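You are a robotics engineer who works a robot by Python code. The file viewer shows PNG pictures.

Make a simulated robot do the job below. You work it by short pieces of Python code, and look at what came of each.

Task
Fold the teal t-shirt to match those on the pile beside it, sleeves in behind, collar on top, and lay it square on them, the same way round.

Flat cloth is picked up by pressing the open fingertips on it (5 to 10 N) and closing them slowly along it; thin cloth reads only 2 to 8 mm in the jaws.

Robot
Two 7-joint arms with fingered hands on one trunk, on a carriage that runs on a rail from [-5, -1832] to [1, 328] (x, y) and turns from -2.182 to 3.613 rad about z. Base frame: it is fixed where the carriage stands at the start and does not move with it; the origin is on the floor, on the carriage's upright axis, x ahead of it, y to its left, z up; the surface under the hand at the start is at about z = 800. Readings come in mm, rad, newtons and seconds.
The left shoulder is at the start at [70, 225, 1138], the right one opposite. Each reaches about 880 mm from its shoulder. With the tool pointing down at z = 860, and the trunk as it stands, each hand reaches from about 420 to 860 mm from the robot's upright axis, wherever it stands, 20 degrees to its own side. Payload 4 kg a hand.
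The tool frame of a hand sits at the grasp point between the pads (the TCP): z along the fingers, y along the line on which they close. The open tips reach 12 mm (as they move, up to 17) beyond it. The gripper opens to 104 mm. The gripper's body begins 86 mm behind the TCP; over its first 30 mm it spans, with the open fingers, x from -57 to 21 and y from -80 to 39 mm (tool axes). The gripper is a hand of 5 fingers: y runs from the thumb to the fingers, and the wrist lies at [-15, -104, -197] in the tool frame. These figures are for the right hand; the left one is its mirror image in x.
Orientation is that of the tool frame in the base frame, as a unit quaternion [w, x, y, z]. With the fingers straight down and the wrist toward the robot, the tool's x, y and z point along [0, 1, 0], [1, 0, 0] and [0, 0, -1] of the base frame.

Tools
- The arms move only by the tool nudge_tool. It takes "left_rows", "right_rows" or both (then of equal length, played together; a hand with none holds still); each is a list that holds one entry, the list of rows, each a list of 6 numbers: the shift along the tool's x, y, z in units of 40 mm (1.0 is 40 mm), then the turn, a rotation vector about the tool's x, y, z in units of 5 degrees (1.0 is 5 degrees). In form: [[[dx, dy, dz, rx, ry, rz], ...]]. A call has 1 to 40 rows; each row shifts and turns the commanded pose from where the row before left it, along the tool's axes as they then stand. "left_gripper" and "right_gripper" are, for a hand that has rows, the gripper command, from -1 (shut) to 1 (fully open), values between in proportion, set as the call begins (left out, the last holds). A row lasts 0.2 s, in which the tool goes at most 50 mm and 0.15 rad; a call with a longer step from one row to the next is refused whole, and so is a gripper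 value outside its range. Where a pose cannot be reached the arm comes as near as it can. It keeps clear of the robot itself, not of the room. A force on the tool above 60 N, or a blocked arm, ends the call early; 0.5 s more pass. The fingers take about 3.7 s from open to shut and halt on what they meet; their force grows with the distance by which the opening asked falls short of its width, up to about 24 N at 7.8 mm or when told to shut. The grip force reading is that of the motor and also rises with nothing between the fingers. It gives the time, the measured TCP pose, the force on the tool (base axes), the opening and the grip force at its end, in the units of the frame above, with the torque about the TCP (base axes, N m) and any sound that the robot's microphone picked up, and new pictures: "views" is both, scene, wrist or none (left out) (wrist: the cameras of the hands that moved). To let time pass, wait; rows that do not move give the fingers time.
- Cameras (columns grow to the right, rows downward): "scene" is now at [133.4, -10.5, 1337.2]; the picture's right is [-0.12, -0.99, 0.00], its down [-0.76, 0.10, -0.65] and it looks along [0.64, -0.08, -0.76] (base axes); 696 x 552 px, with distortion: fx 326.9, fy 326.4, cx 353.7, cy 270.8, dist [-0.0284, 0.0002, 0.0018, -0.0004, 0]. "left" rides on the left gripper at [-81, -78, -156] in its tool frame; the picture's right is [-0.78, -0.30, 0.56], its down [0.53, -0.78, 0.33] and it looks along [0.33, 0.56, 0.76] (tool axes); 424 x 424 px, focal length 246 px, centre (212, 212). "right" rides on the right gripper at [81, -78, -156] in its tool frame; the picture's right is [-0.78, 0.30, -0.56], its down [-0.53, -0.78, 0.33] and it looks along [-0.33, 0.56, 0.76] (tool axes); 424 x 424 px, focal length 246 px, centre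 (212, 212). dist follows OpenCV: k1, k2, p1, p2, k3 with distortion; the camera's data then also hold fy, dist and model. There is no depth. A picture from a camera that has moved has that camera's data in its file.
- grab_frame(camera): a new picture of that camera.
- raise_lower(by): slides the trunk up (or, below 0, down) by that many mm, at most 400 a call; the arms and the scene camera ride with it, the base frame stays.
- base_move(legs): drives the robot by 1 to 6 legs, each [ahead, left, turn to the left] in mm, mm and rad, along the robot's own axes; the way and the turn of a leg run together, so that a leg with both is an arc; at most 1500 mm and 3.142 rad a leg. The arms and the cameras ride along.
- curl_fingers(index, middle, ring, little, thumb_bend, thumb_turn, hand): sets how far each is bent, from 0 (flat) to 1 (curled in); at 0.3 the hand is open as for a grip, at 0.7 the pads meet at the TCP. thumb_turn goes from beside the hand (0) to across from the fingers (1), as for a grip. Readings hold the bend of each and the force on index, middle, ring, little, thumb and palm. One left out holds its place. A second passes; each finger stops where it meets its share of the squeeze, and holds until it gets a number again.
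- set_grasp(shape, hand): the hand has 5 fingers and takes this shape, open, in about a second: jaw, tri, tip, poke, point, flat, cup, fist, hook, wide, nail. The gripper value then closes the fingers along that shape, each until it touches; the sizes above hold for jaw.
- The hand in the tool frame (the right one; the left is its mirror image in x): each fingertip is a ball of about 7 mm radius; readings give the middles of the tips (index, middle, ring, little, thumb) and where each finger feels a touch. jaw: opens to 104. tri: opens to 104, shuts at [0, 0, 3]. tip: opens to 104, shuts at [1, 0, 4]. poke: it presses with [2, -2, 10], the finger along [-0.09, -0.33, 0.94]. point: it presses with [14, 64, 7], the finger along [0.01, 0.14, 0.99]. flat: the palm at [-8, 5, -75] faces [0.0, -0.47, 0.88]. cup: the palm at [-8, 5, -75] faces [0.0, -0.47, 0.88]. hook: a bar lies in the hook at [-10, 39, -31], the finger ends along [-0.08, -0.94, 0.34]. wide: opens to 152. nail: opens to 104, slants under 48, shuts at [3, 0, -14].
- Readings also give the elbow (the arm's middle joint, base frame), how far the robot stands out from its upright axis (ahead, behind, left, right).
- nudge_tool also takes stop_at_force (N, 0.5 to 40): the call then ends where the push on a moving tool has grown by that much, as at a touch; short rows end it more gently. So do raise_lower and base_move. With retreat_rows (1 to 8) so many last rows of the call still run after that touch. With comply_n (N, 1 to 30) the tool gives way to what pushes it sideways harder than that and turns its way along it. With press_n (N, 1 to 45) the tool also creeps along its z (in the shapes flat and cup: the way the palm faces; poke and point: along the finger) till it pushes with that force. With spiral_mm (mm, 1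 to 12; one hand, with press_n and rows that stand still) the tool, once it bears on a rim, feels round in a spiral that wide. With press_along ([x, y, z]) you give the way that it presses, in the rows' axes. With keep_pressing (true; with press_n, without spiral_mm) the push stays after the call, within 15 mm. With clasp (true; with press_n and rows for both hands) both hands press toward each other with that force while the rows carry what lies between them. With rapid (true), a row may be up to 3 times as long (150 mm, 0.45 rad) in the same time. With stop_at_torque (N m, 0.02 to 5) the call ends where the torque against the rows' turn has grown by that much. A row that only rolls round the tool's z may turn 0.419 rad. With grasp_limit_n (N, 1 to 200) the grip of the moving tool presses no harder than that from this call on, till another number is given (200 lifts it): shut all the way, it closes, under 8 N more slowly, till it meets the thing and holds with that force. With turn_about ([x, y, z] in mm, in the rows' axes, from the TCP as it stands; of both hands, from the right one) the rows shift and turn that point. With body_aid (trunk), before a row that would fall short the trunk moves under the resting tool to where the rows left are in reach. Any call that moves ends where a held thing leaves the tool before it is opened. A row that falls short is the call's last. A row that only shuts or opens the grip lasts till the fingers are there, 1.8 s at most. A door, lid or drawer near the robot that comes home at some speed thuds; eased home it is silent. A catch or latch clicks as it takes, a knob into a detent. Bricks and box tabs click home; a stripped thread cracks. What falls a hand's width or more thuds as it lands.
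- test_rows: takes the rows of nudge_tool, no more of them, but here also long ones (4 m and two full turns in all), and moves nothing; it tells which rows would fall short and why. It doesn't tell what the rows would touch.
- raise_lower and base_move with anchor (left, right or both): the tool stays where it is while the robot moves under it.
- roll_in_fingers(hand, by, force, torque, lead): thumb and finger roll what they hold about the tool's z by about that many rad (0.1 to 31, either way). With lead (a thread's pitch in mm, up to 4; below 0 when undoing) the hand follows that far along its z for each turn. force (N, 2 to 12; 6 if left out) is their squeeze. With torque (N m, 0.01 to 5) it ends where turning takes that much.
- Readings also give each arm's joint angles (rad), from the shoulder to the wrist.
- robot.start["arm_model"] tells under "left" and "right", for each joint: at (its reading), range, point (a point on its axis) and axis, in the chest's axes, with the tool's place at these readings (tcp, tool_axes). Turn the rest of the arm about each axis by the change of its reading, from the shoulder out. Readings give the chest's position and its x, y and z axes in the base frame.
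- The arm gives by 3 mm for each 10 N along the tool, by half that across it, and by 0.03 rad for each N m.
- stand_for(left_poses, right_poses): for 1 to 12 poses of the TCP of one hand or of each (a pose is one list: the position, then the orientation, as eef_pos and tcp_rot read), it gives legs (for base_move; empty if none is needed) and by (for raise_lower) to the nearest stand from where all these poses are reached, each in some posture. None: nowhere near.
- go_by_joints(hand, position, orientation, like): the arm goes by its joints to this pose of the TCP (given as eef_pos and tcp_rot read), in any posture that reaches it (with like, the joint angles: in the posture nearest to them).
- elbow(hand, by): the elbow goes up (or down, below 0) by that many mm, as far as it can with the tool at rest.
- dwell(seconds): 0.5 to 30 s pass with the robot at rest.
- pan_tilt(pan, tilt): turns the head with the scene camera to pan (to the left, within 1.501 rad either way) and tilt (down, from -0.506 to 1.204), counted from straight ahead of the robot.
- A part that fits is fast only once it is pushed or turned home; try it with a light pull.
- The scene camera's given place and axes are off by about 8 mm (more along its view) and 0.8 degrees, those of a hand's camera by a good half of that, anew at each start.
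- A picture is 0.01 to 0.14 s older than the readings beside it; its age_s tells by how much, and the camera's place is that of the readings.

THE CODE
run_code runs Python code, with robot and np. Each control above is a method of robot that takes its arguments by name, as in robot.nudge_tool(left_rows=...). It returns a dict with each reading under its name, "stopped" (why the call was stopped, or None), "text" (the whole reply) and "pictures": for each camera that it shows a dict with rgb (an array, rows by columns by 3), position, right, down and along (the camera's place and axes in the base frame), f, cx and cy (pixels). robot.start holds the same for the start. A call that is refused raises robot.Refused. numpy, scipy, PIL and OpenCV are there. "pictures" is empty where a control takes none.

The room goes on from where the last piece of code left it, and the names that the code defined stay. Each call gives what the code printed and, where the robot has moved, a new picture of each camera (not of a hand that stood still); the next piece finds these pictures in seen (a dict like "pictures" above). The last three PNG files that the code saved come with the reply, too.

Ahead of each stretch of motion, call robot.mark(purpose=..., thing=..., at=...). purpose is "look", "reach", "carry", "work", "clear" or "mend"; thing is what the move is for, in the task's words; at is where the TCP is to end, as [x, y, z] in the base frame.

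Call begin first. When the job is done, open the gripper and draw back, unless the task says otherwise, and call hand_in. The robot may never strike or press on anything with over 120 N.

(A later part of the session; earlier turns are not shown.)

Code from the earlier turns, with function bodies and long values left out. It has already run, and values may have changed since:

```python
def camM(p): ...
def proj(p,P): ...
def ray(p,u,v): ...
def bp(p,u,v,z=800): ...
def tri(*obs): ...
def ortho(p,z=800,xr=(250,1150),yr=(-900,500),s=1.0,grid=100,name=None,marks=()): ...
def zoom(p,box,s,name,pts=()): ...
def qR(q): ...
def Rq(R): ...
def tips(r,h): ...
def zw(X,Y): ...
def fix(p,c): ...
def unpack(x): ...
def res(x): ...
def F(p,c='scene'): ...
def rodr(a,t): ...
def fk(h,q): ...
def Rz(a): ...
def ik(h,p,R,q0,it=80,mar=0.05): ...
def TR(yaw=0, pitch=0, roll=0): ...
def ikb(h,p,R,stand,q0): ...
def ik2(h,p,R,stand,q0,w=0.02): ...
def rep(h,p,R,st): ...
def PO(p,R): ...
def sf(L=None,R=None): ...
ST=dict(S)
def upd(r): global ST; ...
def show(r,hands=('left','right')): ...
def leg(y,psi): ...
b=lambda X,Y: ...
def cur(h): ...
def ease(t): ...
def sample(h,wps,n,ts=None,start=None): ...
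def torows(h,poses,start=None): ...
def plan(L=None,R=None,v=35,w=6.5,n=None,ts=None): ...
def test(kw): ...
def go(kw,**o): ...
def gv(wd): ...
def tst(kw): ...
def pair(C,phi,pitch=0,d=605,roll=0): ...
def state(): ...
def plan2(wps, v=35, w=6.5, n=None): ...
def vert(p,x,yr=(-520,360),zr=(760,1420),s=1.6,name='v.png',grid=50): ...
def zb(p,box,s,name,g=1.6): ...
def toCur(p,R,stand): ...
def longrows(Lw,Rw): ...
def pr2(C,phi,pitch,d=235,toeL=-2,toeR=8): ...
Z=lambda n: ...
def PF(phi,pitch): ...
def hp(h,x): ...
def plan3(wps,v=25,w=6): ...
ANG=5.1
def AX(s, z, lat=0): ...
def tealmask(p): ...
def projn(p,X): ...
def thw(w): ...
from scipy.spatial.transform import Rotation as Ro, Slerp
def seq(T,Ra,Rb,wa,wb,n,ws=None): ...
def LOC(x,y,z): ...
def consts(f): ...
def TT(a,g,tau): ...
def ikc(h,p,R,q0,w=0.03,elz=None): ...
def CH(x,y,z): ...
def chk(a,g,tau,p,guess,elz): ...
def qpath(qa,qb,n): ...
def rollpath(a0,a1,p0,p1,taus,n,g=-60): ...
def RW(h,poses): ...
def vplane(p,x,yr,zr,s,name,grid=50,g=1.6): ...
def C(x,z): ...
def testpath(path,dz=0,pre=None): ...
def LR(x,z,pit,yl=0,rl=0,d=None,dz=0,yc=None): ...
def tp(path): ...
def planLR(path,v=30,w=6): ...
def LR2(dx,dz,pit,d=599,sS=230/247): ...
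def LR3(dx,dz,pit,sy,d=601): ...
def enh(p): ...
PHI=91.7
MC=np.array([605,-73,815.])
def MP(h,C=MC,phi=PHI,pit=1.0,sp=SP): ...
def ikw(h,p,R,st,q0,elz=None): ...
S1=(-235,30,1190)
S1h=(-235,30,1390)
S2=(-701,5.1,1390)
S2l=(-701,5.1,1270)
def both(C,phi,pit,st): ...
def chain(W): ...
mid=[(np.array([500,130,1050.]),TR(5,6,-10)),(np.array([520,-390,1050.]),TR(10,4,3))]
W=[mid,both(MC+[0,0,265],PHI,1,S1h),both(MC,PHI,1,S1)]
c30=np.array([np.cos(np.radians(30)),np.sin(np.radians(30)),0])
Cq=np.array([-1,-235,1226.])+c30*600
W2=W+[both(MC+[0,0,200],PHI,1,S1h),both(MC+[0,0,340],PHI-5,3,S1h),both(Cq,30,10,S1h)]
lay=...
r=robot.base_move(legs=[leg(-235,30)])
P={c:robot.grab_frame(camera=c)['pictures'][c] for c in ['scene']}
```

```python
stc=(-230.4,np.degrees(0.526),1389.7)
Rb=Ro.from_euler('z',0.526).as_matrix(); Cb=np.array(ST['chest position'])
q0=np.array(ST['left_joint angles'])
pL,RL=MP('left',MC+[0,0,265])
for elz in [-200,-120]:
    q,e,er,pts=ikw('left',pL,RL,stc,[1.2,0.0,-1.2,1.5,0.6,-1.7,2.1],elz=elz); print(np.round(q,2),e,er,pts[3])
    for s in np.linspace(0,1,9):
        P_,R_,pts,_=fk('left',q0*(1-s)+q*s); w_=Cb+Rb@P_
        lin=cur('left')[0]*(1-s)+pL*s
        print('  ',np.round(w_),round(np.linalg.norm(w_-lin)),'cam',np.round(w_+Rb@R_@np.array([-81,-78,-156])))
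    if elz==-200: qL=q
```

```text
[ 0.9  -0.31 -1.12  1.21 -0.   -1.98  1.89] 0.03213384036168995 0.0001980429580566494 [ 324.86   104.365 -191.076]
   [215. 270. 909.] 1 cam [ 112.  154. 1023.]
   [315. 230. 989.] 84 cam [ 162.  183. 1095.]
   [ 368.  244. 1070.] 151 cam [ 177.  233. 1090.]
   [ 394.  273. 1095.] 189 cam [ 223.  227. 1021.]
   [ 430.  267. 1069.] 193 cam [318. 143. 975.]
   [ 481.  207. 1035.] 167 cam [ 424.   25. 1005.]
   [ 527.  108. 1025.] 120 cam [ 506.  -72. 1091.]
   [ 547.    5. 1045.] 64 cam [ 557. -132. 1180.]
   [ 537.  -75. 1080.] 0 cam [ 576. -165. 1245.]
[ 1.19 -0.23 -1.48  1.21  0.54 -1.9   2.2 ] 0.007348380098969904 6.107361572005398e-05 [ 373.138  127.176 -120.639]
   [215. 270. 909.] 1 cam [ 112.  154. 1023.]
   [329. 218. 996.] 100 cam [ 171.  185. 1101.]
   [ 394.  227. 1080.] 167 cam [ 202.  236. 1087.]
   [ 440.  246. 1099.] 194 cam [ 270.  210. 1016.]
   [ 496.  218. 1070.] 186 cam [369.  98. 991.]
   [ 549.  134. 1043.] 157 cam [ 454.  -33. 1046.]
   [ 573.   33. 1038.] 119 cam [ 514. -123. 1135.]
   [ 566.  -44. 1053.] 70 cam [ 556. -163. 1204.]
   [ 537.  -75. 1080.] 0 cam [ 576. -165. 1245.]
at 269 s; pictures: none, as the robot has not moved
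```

```python
def Q(R):
    x=Ro.from_matrix(R).as_quat(); return [float(x[3]),float(x[0]),float(x[1]),float(x[2])]
pL,RL=MP('left',MC+[0,0,255])
robot.mark(purpose='reach',thing='teal t-shirt: its middle, for the half fold',at=[537,-75,815])
try:
    r=robot.go_by_joints(hand='left',position=[float(x) for x in pL],orientation=Q(RL),like=[1.19,-0.23,-1.48,1.21,0.54,-1.88,2.2]); upd(r); show(r); print(r['left_elbow'])
except robot.Refused as e: print('refused',e)
```

```text
t 274.9 stopped: None base [-1.6, -232.0, 0.526] chest [-0.9, -231.6, 1390.2]
  left [537.0, -75.3, 1070.3] F [0.3, -0.5, -0.1] w 34.4 gf 0.0 ff [0.1, 0.0, 0.0, 0.0, 0.1, 0.0] q [ 1.18 -0.24 -1.5   1.2   0.54 -1.88  2.21]
  right [524.8, -260.5, 910.7] F [0.4, -1.0, 1.2] w 35.6 gf 0.1 ff [0.0, 0.0, 0.0, 0.0, 0.0, 0.1] q [ 0.38  1.12 -1.45  1.94 -0.81 -0.96  2.05]
[256.0, 65.0, 1267.0]
at 275 s; pictures: scene, left
```

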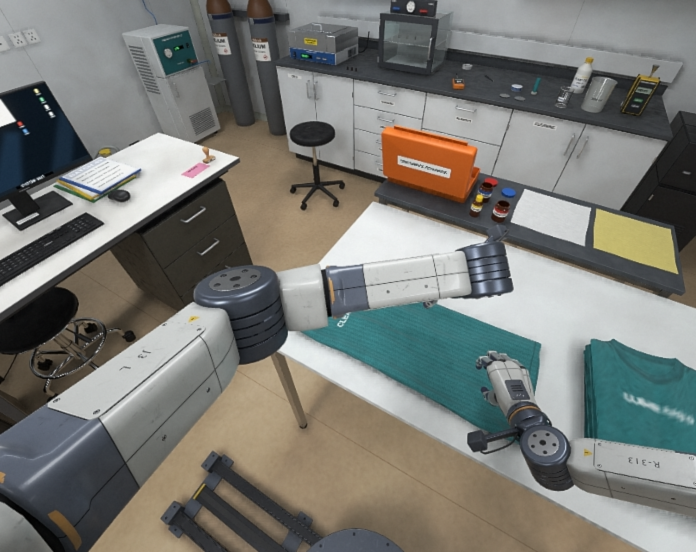

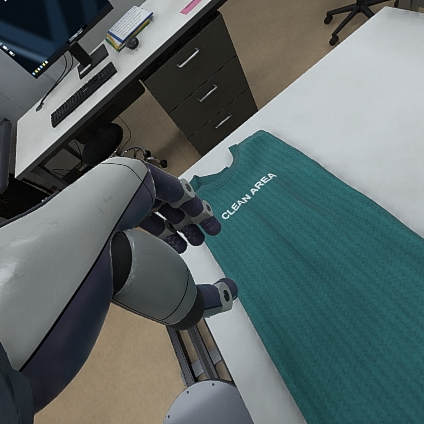

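```python
S1=(-232,30.1,1190); S1h=(-232,30.1,1390)
pR,RR=MP('right',MC+[0,0,255])
Rw=[(np.array([650,-275,985.]),TR(45,4,2)),(np.array([715,-160,1050.]),TR(85,1,7)),(pR,RR)]
kw=plan(L=[cur('left')]*2+[(pL,RL)],R=Rw,v=32,w=7)
t=tst(kw); print(t,len(kw['left_rows'][0]))
Wp=[[(pL,RL),w_] for w_ in Rw]+[both(MC,PHI,1,S1)]
W2=Wp+[both(MC+[0,0,200],PHI,1,S1h),both(MC+[0,0,340],PHI-5,3,S1h),both(Cq,30,10,S1h)]
lay=[both(AX(900,1242),5.1,40,S2),both(AX(900,1122),5.1,40,S2l),both(AX(795,1114,3),5.1,36,S2l),both(AX(690,1056,3),5.1,33,S2l),both(AX(595,962,3),5.1,33,S2l),both(AX(532,897,2),5.1,33,S2l),both(AX(516,886,1),5.1,36,S2l),both(AX(455,890,1),5.1,36,S2l),both(AX(450,975,1),5.1,30,S2l)]
t2=chain(W2+lay); print(t2)
if 'every' in t and 'every' in chain(Wp):
    r=go(kw,left_gripper=gv(72),right_gripper=gv(72),views='wrist')
```

```text
every row is in reach 19
every row is in reach
t 279.0 stopped: None base [-1.6, -232.0, 0.526] chest [-1.0, -231.7, 1389.5]
  left [537.0, -75.5, 1070.2] F [0.5, -0.4, 0.1] w 71.5 gf 0.0 ff [0.0, 0.0, 0.0, 0.1, 0.1, 0.1] q [ 1.22 -0.23 -1.54  1.2   0.6  -1.86  2.24]
  right [673.2, -70.4, 1070.2] F [0.2, -0.4, 0.0] w 71.3 gf 0.0 ff [0.1, 0.0, 0.1, 0.0, 0.0, 0.1] q [ 1.38  0.52 -1.61  0.77  2.24 -1.19 -1.2 ]
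at 279 s; pictures: scene, right, left
```

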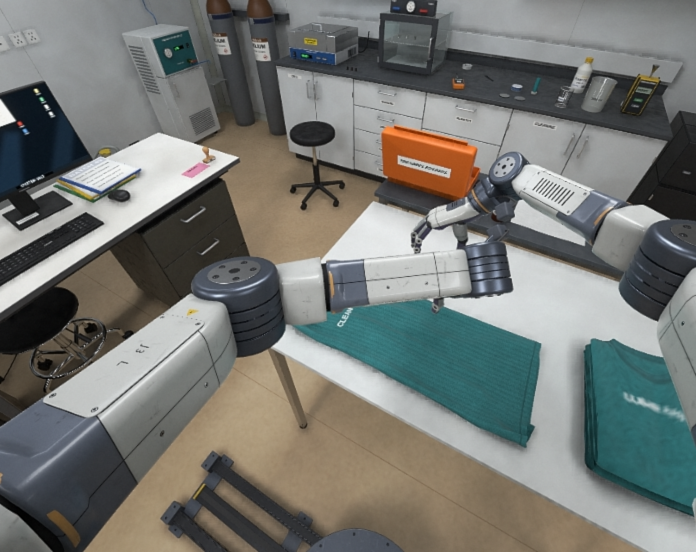

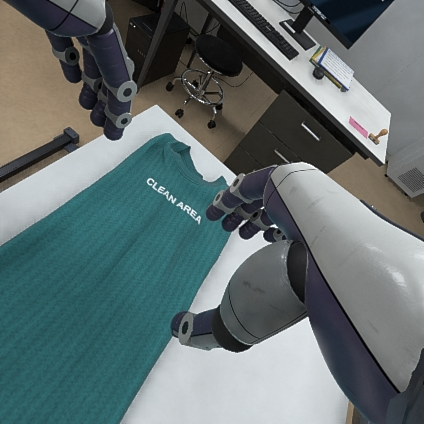

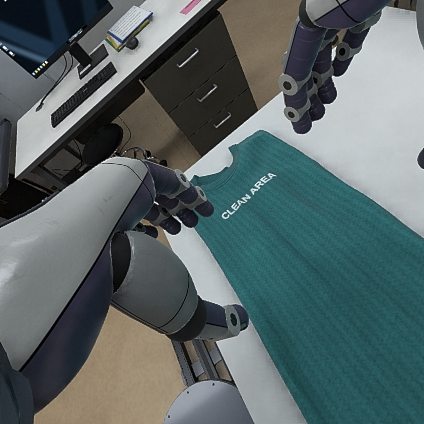

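```python
r=robot.raise_lower(by=-200); upd(r); show(r)
P={c:robot.grab_frame(camera=c)['pictures'][c] for c in ['left','right']}
mk=[MP('left')[0][:2],MP('right')[0][:2]]
ortho(F(P['left'],'left'),z=810,xr=(420,800),yr=(-250,300),s=1.8,grid=50,name='ol.png',marks=mk)
ortho(F(P['right'],'right'),z=810,xr=(420,800),yr=(-250,300),s=1.8,grid=50,name='or.png',marks=mk)
```

```text
t 282.3 stopped: None base [-1.6, -232.0, 0.526] chest [-1.3, -231.8, 1190.2]
  left [536.7, -75.4, 870.9] F [0.1, -0.1, -0.3] w 71.5 gf 0.2 ff [0.0, 0.0, 0.1, 0.0, 0.0, 0.0] q [ 1.22 -0.23 -1.55  1.2   0.6  -1.86  2.25]
  right [673.1, -70.5, 870.7] F [0.0, -0.5, 0.0] w 71.3 gf 0.1 ff [0.1, 0.0, 0.0, 0.1, 0.1, 0.1] q [ 1.39  0.52 -1.65  0.77  2.27 -1.18 -1.21]
at 282 s; pictures: scene, right, left, ol.png, or.png
```

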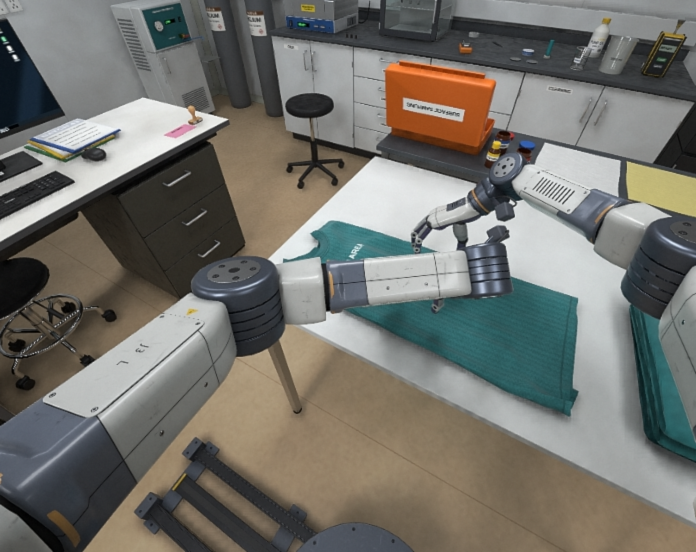

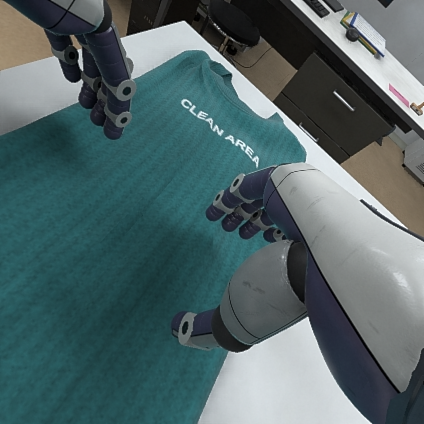

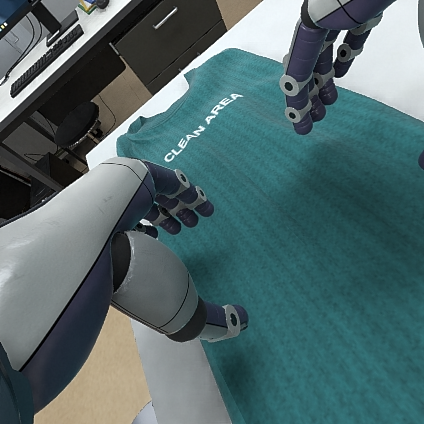

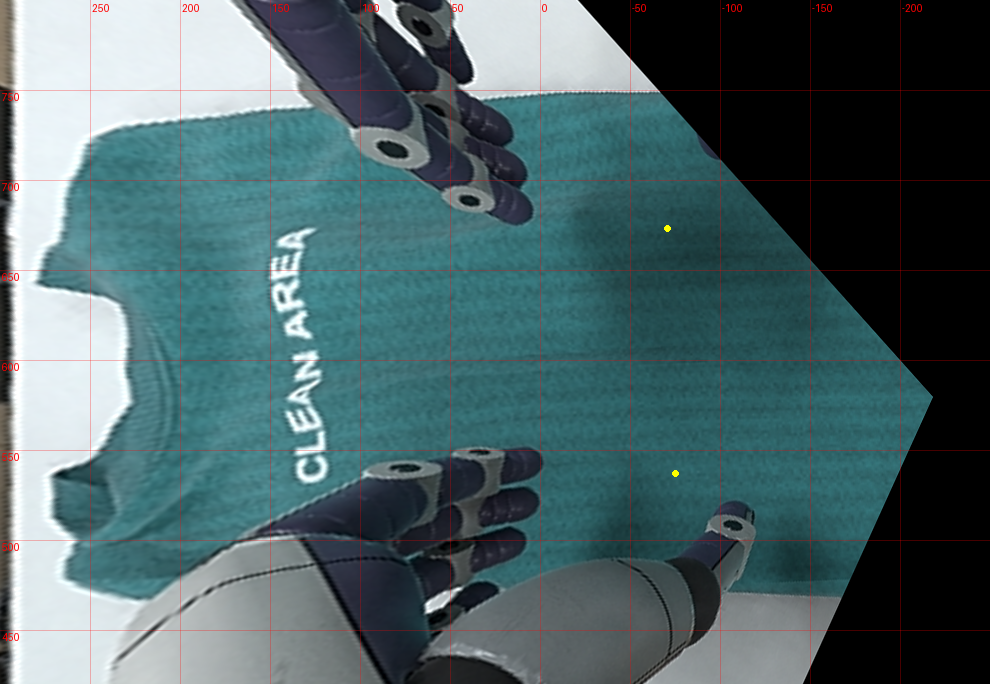

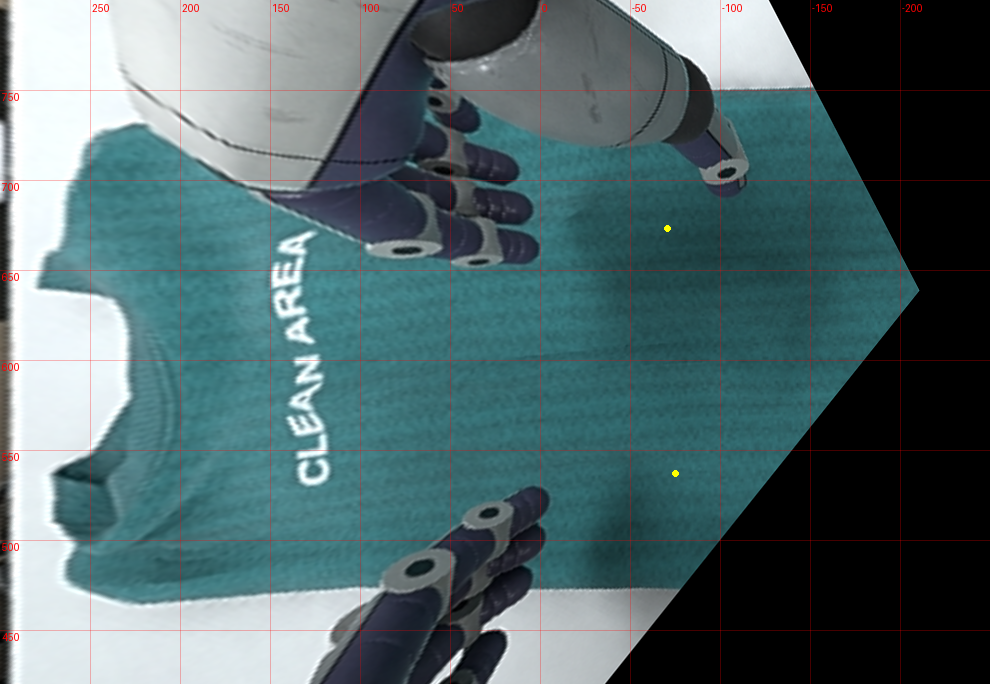

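```python
MC=np.array([607.5,-73,815.])
Lw=[MP('left',MC+[0,0,12]),MP('left',MC+[0,0,-8])]; Rw=[MP('right',MC+[0,0,12]),MP('right',MC+[0,0,-8])]
kw=plan(L=Lw,R=Rw,v=7,w=5)
t=tst(kw); print(t,len(kw['left_rows'][0]))
if 'every' in t:
    robot.mark(purpose='reach',thing='teal t-shirt: pinch its middle for the half fold',at=list(MP('left',MC)[0]))
    r=go(kw,stop_at_force=3,views='wrist')
    print(np.round(tips(r,'left'),1)); print(np.round(tips(r,'right'),1))
```

```text
every row is in reach 13
t 285.6 stopped: stopped in row 12 (left hand): the force on the tool changed by as much as was asked; the commanded pose now lies on the row's line, as far along as the tool got base [-1.6, -232.0, 0.526] chest [-1.8, -231.9, 1190.1]
  left [539.0, -75.0, 817.0] F [0.1, -0.7, 1.4] w 71.7 gf 0.1 ff [0.1, 0.1, 0.0, 0.1, 0.1, 0.1] q [ 1.13 -0.26 -1.6   1.09  0.54 -1.76  2.25]
  right [674.8, -71.0, 817.1] F [0.3, -0.1, 1.1] w 71.4 gf 0.0 ff [0.1, 0.1, 0.1, 0.0, 0.1, 0.1] q [ 1.29  0.42 -1.6   0.57  2.26 -1.21 -1.34]
[[ 553.1  -34.3  813.9]
 [ 537.1  -30.9  812.1]
 [ 521.1  -26.8  813.7]
 [ 503.5  -25.   823.9]
 [ 531.5 -118.2  813.3]]
[[ 657.6  -31.5  814.5]
 [ 673.3  -26.   812.1]
 [ 689.5  -22.1  813.8]
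 [ 706.3  -16.5  823.9]
 [ 685.2 -113.5  812.9]]
at 286 s; pictures: scene, right, left
```

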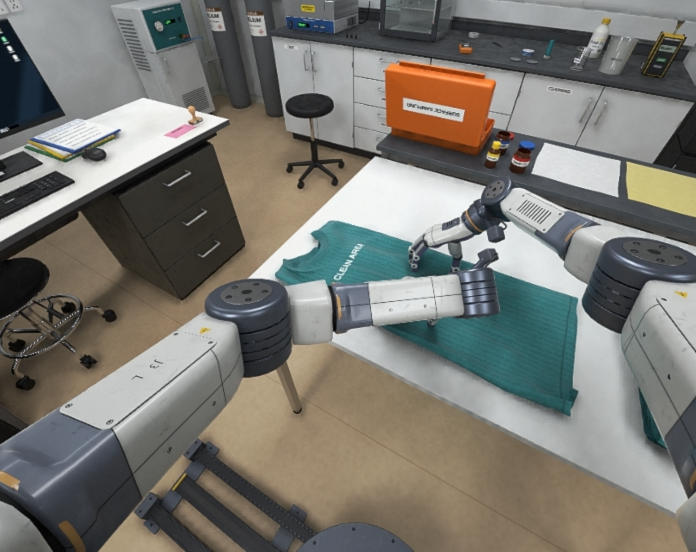

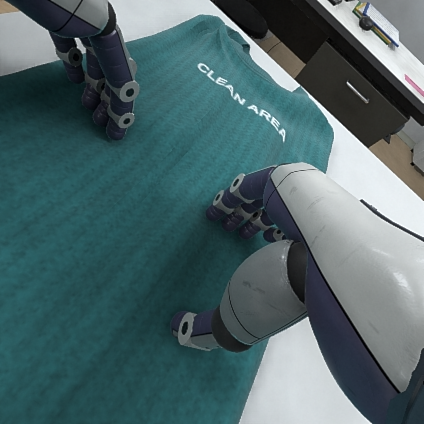

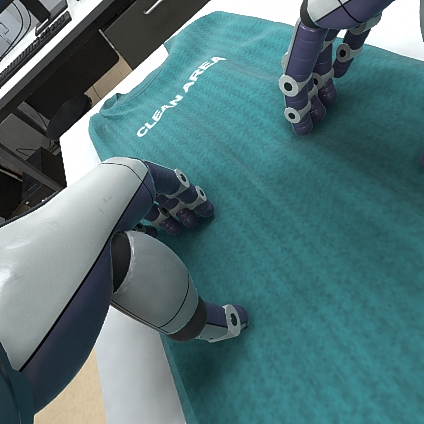

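```python
z4=[[[0.0]*6]*4]; z15=[[[0.0]*6]*15]
r=go({'left_rows':z4,'right_rows':z4},press_n=7)
r=go({'left_rows':z15,'right_rows':z15},press_n=7,left_gripper=-1,right_gripper=-1,views='wrist')
print(r['left_fingertips'],r['right_fingertips'])
P={c:robot.grab_frame(camera=c)['pictures'][c] for c in ['left','right']}
zb(P['left'],(150,40,424,380),3,'zl.png',g=1.6)
zb(P['right'],(0,40,274,380),3,'zr.png',g=1.6)
```

```text
t 286.9 stopped: None base [-1.6, -232.0, 0.526] chest [-2.7, -232.2, 1190.3]
  left [539.7, -75.0, 815.7] F [-1.5, -0.2, 7.4] w 71.3 gf 0.0 ff [0.1, 0.1, 0.0, 0.0, 0.1, 0.0] q [ 1.13 -0.26 -1.6   1.08  0.54 -1.75  2.24]
  right [674.5, -70.8, 815.8] F [1.3, -0.2, 5.9] w 71.4 gf 0.1 ff [0.0, 0.0, 0.0, 0.0, 0.0, 0.0] q [ 1.28  0.42 -1.59  0.56  2.26 -1.2  -1.35]
t 293.4 stopped: None base [-1.6, -232.0, 0.526] chest [-2.8, -232.1, 1190.2]
  left [540.0, -75.5, 816.5] F [-0.4, -0.4, 7.3] w 0.0 gf 23.9 ff [0.0, 0.1, 0.1, 0.0, 0.1, 0.1] q [ 1.13 -0.26 -1.59  1.08  0.54 -1.75  2.24]
  right [673.9, -71.0, 816.5] F [0.5, 0.4, 7.5] w 0.0 gf 24.1 ff [0.0, 0.1, 0.0, 0.0, 0.0, 0.1] q [ 1.28  0.42 -1.59  0.57  2.25 -1.2  -1.34]
[[-7.8, 2.5, 4.0], [10.2, 2.6, 3.4], [26.9, 1.0, -0.1], [43.1, 2.3, -12.0], [-1.4, -14.9, 2.9]] [[6.3, 0.9, 3.1], [-8.3, 1.2, 4.0], [-27.1, -1.1, -0.2], [-42.6, 2.0, -13.1], [2.0, -16.6, 3.7]]
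at 293 s; pictures: scene, right, left, zl.png, zr.png
```

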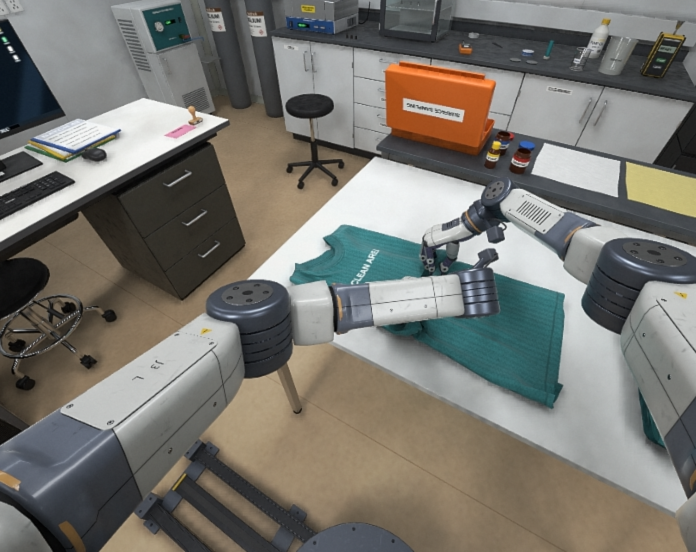

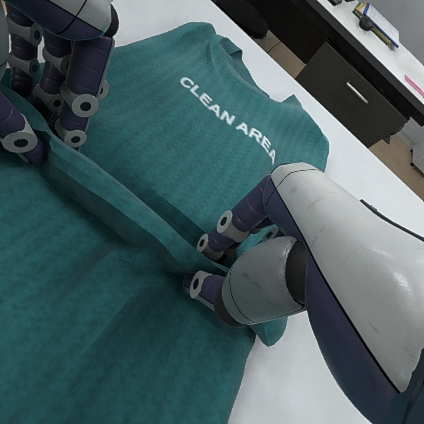

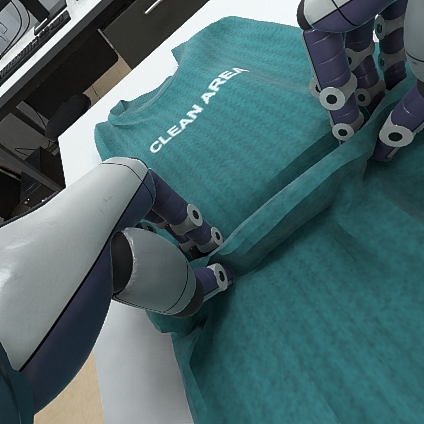

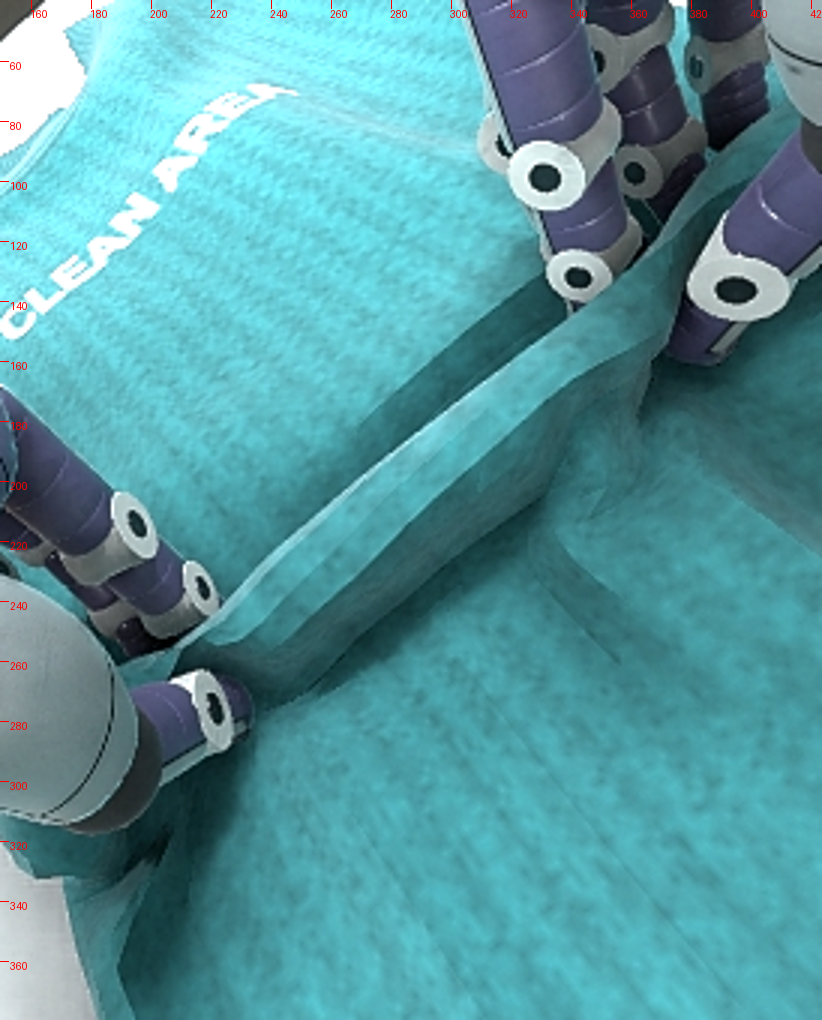

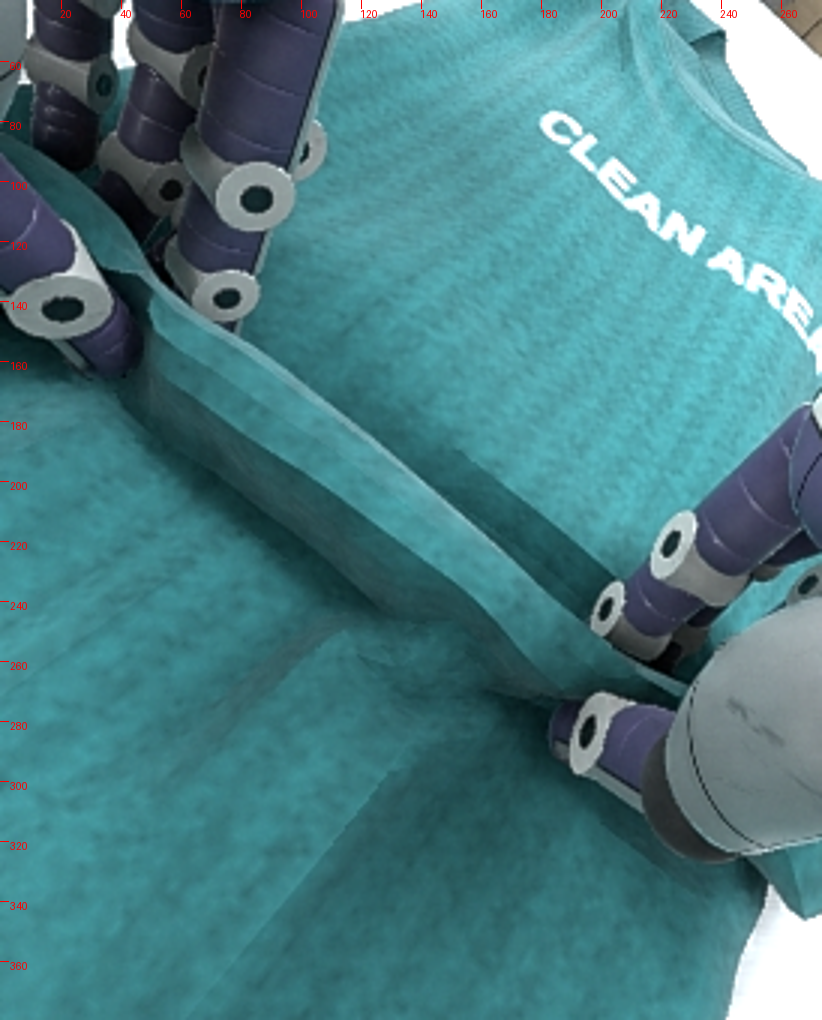

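```python
robot.mark(purpose='carry',thing='teal t-shirt: lift it by its half fold',at=[540,-75,1016])
r=robot.raise_lower(by=200); upd(r); show(r)
print(r['left_fingertips'],r['right_fingertips'])
```

```text
t 296.7 stopped: None base [-1.6, -232.0, 0.526] chest [-0.2, -231.6, 1389.8]
  left [540.7, -75.2, 1011.6] F [0.7, -0.5, -0.8] w 0.0 gf 24.1 ff [0.0, 0.0, 0.1, 0.1, 0.0, 0.0] q [ 1.13 -0.26 -1.6   1.08  0.54 -1.75  2.25]
  right [675.0, -71.5, 1011.4] F [-0.5, -0.3, -0.6] w 0.0 gf 23.8 ff [0.1, 0.0, 0.0, 0.0, 0.0, 0.0] q [ 1.28  0.42 -1.58  0.56  2.25 -1.2  -1.34]
[[-7.8, 2.5, 4.0], [9.4, 3.0, 3.7], [26.3, 1.7, 1.3], [43.1, 2.3, -12.0], [-1.4, -14.9, 2.9]] [[6.3, 0.9, 3.1], [-8.3, 1.2, 4.0], [-27.2, -2.1, 0.1], [-42.6, 2.0, -13.1], [1.9, -16.0, 4.0]]
at 297 s; pictures: scene, right, left
```

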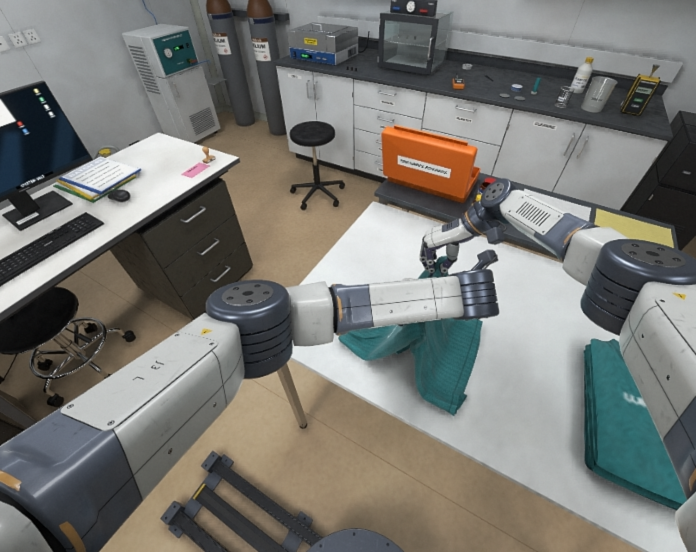

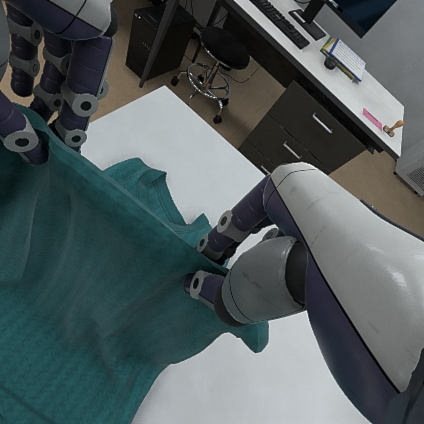

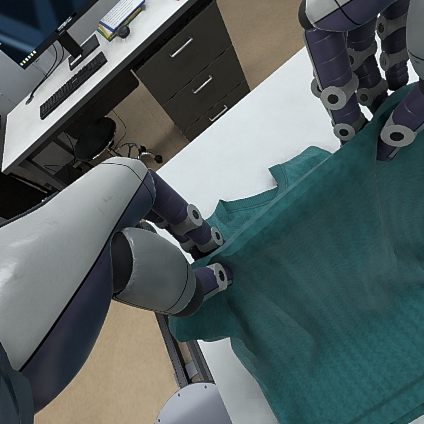

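```python
C0=(cur('left')[0]+cur('right')[0])/2; ph0=PHI
GRIP={h:(PF(ph0,0).T@(cur(h)[0]-C0),PF(ph0,0).T@cur(h)[1]) for h in ('left','right')}
print(C0,state(),{h:np.round(GRIP[h][0],1) for h in GRIP})
Cq=np.array([-1,-232,1228.])+c30*610
kw=plan3([(C0+[0,0,110],PHI,0),(np.array([595,-50,1185.]),PHI-14,1),(np.array([560,15,1220.]),55,5),(Cq,30.1,10)],v=24,w=5)
t=tst(kw); print(t,len(kw['left_rows'][0]))
A=np.array(kw['left_rows'][0]); print(np.round(A[:3],2))
if 'every' in t:
    robot.mark(purpose='carry',thing='teal t-shirt: hang it by its half fold, square in front',at=list(Cq))
    r=go(kw,views='both')
    print(r['left_fingertips'],r['right_fingertips'])
    P={c:robot.grab_frame(camera=c)['pictures'][c] for c in ['scene']}
    zb(P['scene'],(220,180,500,420),4,'zs.png',g=1.6)
```

```text
[ 607.85  -73.35 1011.5 ] (array([ 607.85,  -73.35, 1011.5 ]), np.float64(91.57811446642481), np.float64(134.35110717816949)) {'left': array([ 0.1, 67.2,  0.1]), 'right': array([ -0.1, -67.2,  -0.1])}
every row is in reach 25
[[-0.01  0.   -0.05  0.   -0.    0.02]
 [-0.02  0.   -0.16 -0.    0.   -0.  ]
 [-0.04  0.   -0.26 -0.    0.   -0.  ]]
t 302.3 stopped: None base [-1.6, -232.0, 0.526] chest [-0.7, -231.6, 1389.7]
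  left [491.8, 131.7, 1228.5] F [0.5, -0.9, -0.8] w 0.0 gf 24.1 ff [0.0, 0.0, 0.0, 0.0, 0.0, 0.1] q [ 1.56  0.68 -1.52  1.88  0.9  -1.09  1.15]
  right [560.7, 14.6, 1228.6] F [-0.1, -0.3, -0.3] w 0.0 gf 24.3 ff [0.0, 0.1, 0.0, 0.0, 0.1, 0.1] q [ 1.91  0.65 -1.96  1.88  0.99 -0.83  1.35]
[[-7.5, 3.4, 4.5], [10.6, 2.6, 3.0], [26.9, 0.1, -0.7], [43.1, 2.3, -12.0], [-4.2, -13.9, 2.7]] [[6.3, 0.9, 3.1], [-7.4, 1.8, 4.7], [-27.1, -1.1, -0.3], [-42.6, 2.0, -13.1], [-0.8, -16.3, 2.6]]
at 303 s; pictures: scene, right, left, zs.png
```

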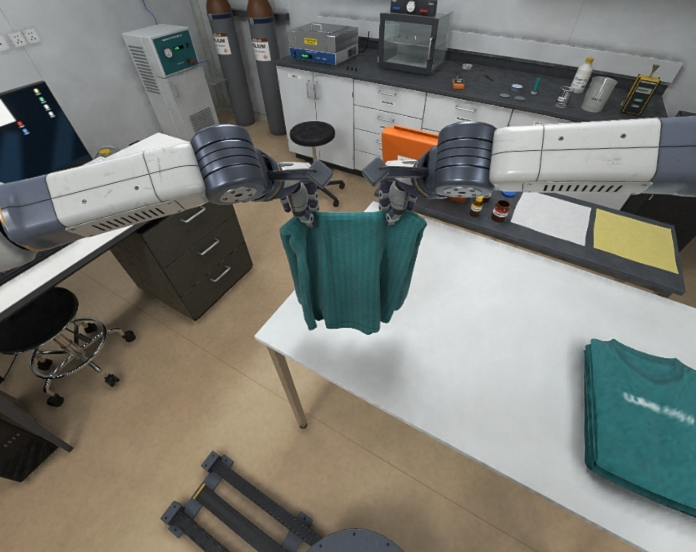

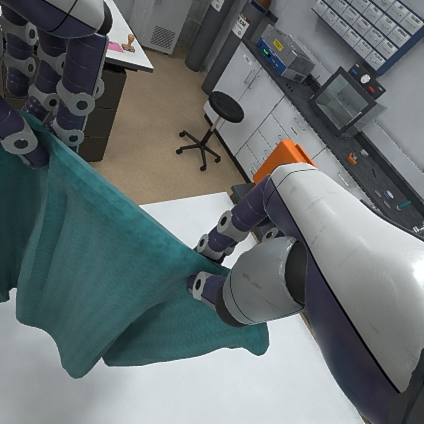

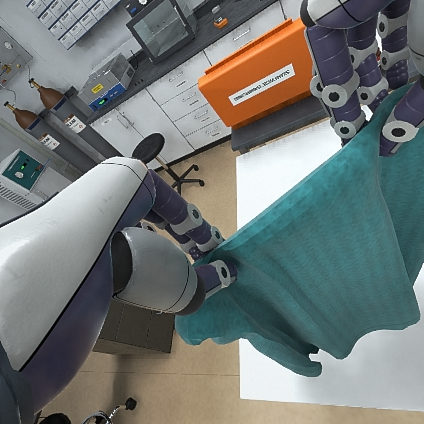

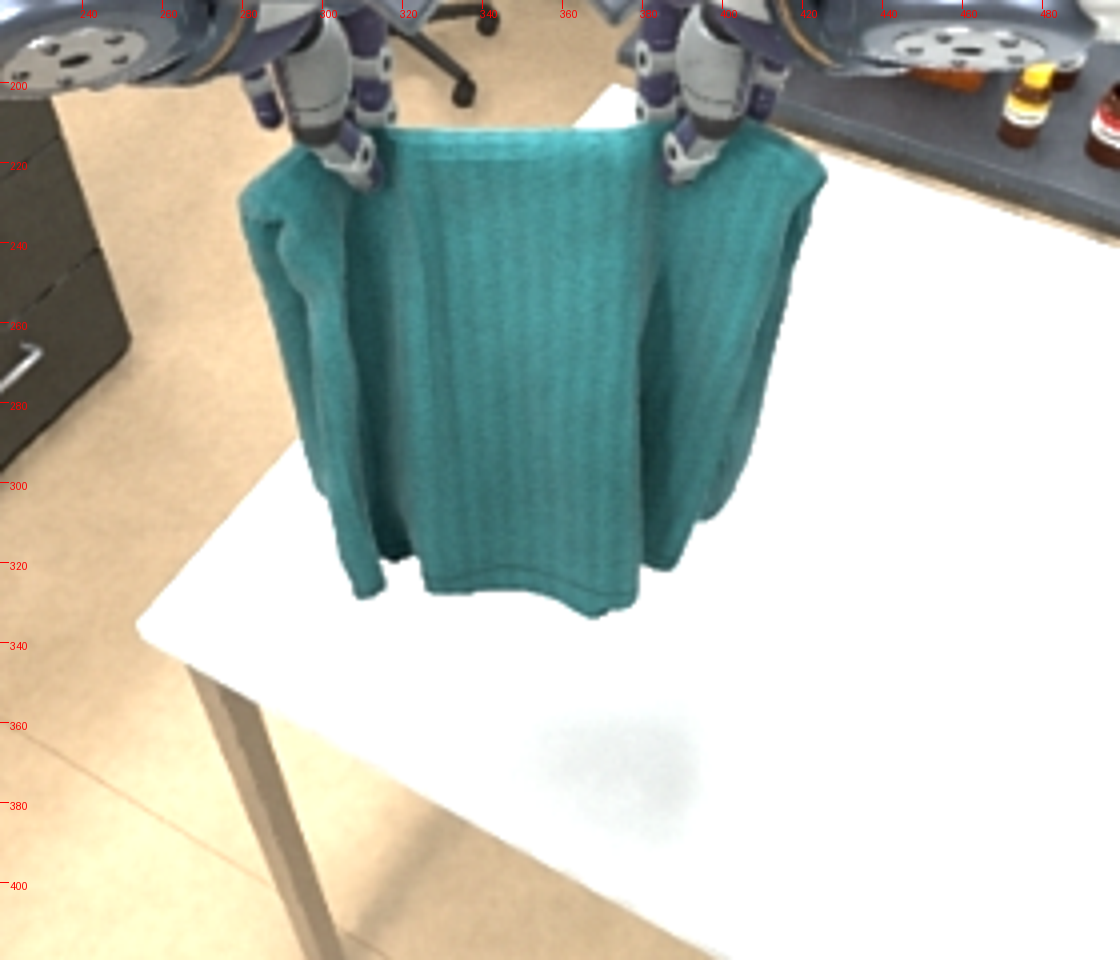

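```python
robot.mark(purpose='carry',thing='teal t-shirt: carry it to the pile',at=list(AX(610,1228)))
r=robot.base_move(legs=[leg(-701,5.1)]); upd(r); show(r)
print(r['left_fingertips'],r['right_fingertips'],state())
P={c:robot.grab_frame(camera=c)['pictures'][c] for c in ['scene','left','right']}
zb(P['scene'],(220,180,500,420),4,'zs.png',g=1.6)
```

```text
t 306.1 stopped: None base [-0.0, -696.0, 0.103] chest [-1.9, -692.5, 1389.7]
  left [597.0, -566.2, 1228.1] F [0.4, -0.7, -1.0] w 0.0 gf 24.1 ff [0.1, 0.1, 0.1, 0.1, 0.0, 0.0] q [ 1.56  0.68 -1.52  1.88  0.89 -1.09  1.15]
  right [610.9, -701.3, 1228.2] F [-0.1, 0.2, -0.2] w 0.0 gf 24.3 ff [0.0, 0.0, 0.0, 0.0, 0.1, 0.0] q [ 1.91  0.65 -1.96  1.88  0.97 -0.83  1.36]
[[-7.5, 3.4, 4.5], [10.3, 2.2, 2.9], [26.9, 0.1, -0.7], [43.1, 2.3, -12.0], [-5.3, -13.8, 2.9]] [[6.3, 0.9, 3.1], [-6.7, 2.6, 4.9], [-27.1, -1.1, -0.3], [-42.6, 2.0, -13.1], [-2.9, -15.4, 2.6]] (array([ 603.95, -633.75, 1228.15]), np.float64(5.874306912851719), np.float64(135.81321732438258))
at 308 s; pictures: scene, right, left, zs.png
```

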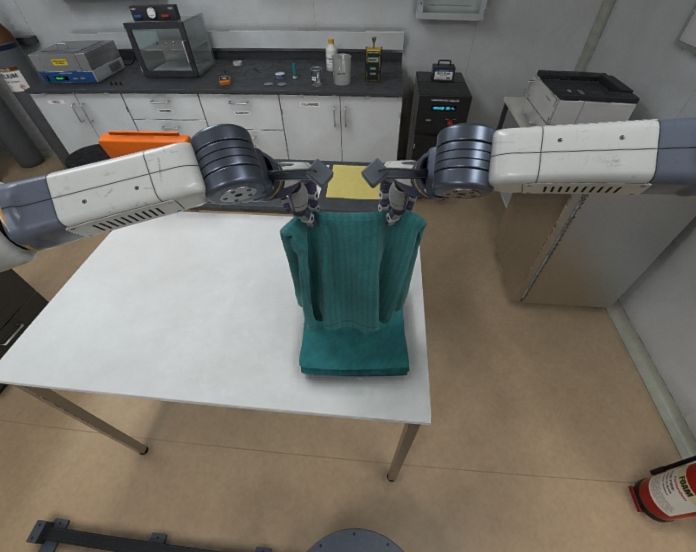

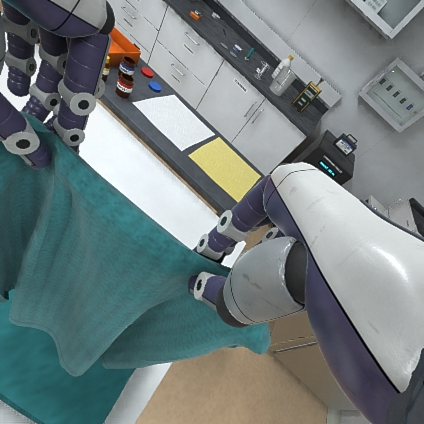

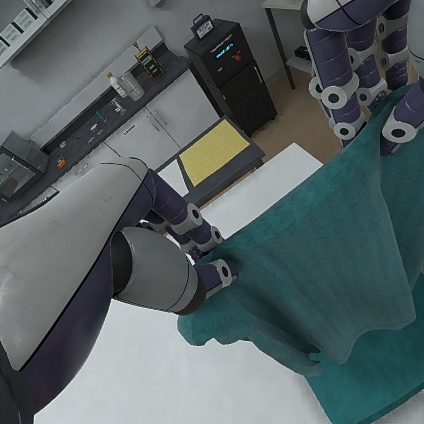

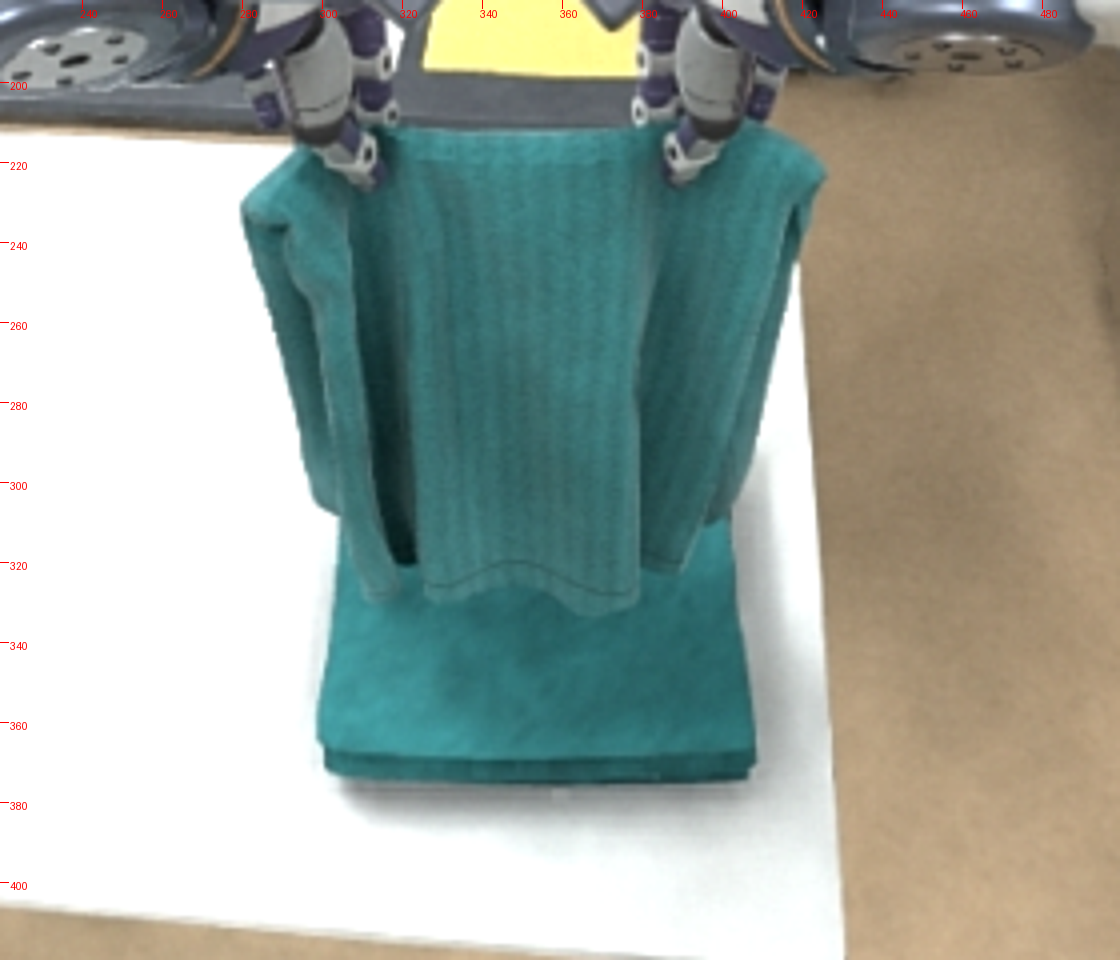

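```python
ps,pl,pr=F(P['scene']),F(P['left'],'left'),F(P['right'],'right')
print('right crest',tri((ps,368,333),(pr,77,378)))
print('left curl',tri((ps,314,329),(pl,317,375)))
print('left crest',tri((ps,327,330),(pl,340,362)))
print('left valley',tri((ps,319,320),(pl,312,358)))
print(AX(900,0,50),AX(900,0,0),AX(604,0,0))
zb(P['left'],(170,230,424,424),4,'zl.png',g=1.7)
zb(P['right'],(0,230,280,424),4,'zr.png',g=1.7)
```

```text
right crest (array([ 542.786, -695.742,  932.374]), [10.9, 10.9])
left curl (array([ 541.638, -552.955,  932.045]), [4.4, 4.4])
left crest (array([ 542.   , -587.182,  930.935]), [1.0, 1.0])
left valley (array([ 560.097, -561.782,  943.56 ]), [5.5, 5.5])
[ 900.    -570.587    0.   ] [ 900.    -620.587    0.   ] [ 604.    -647.004    0.   ]
at 308 s; pictures: zl.png, zr.png
```

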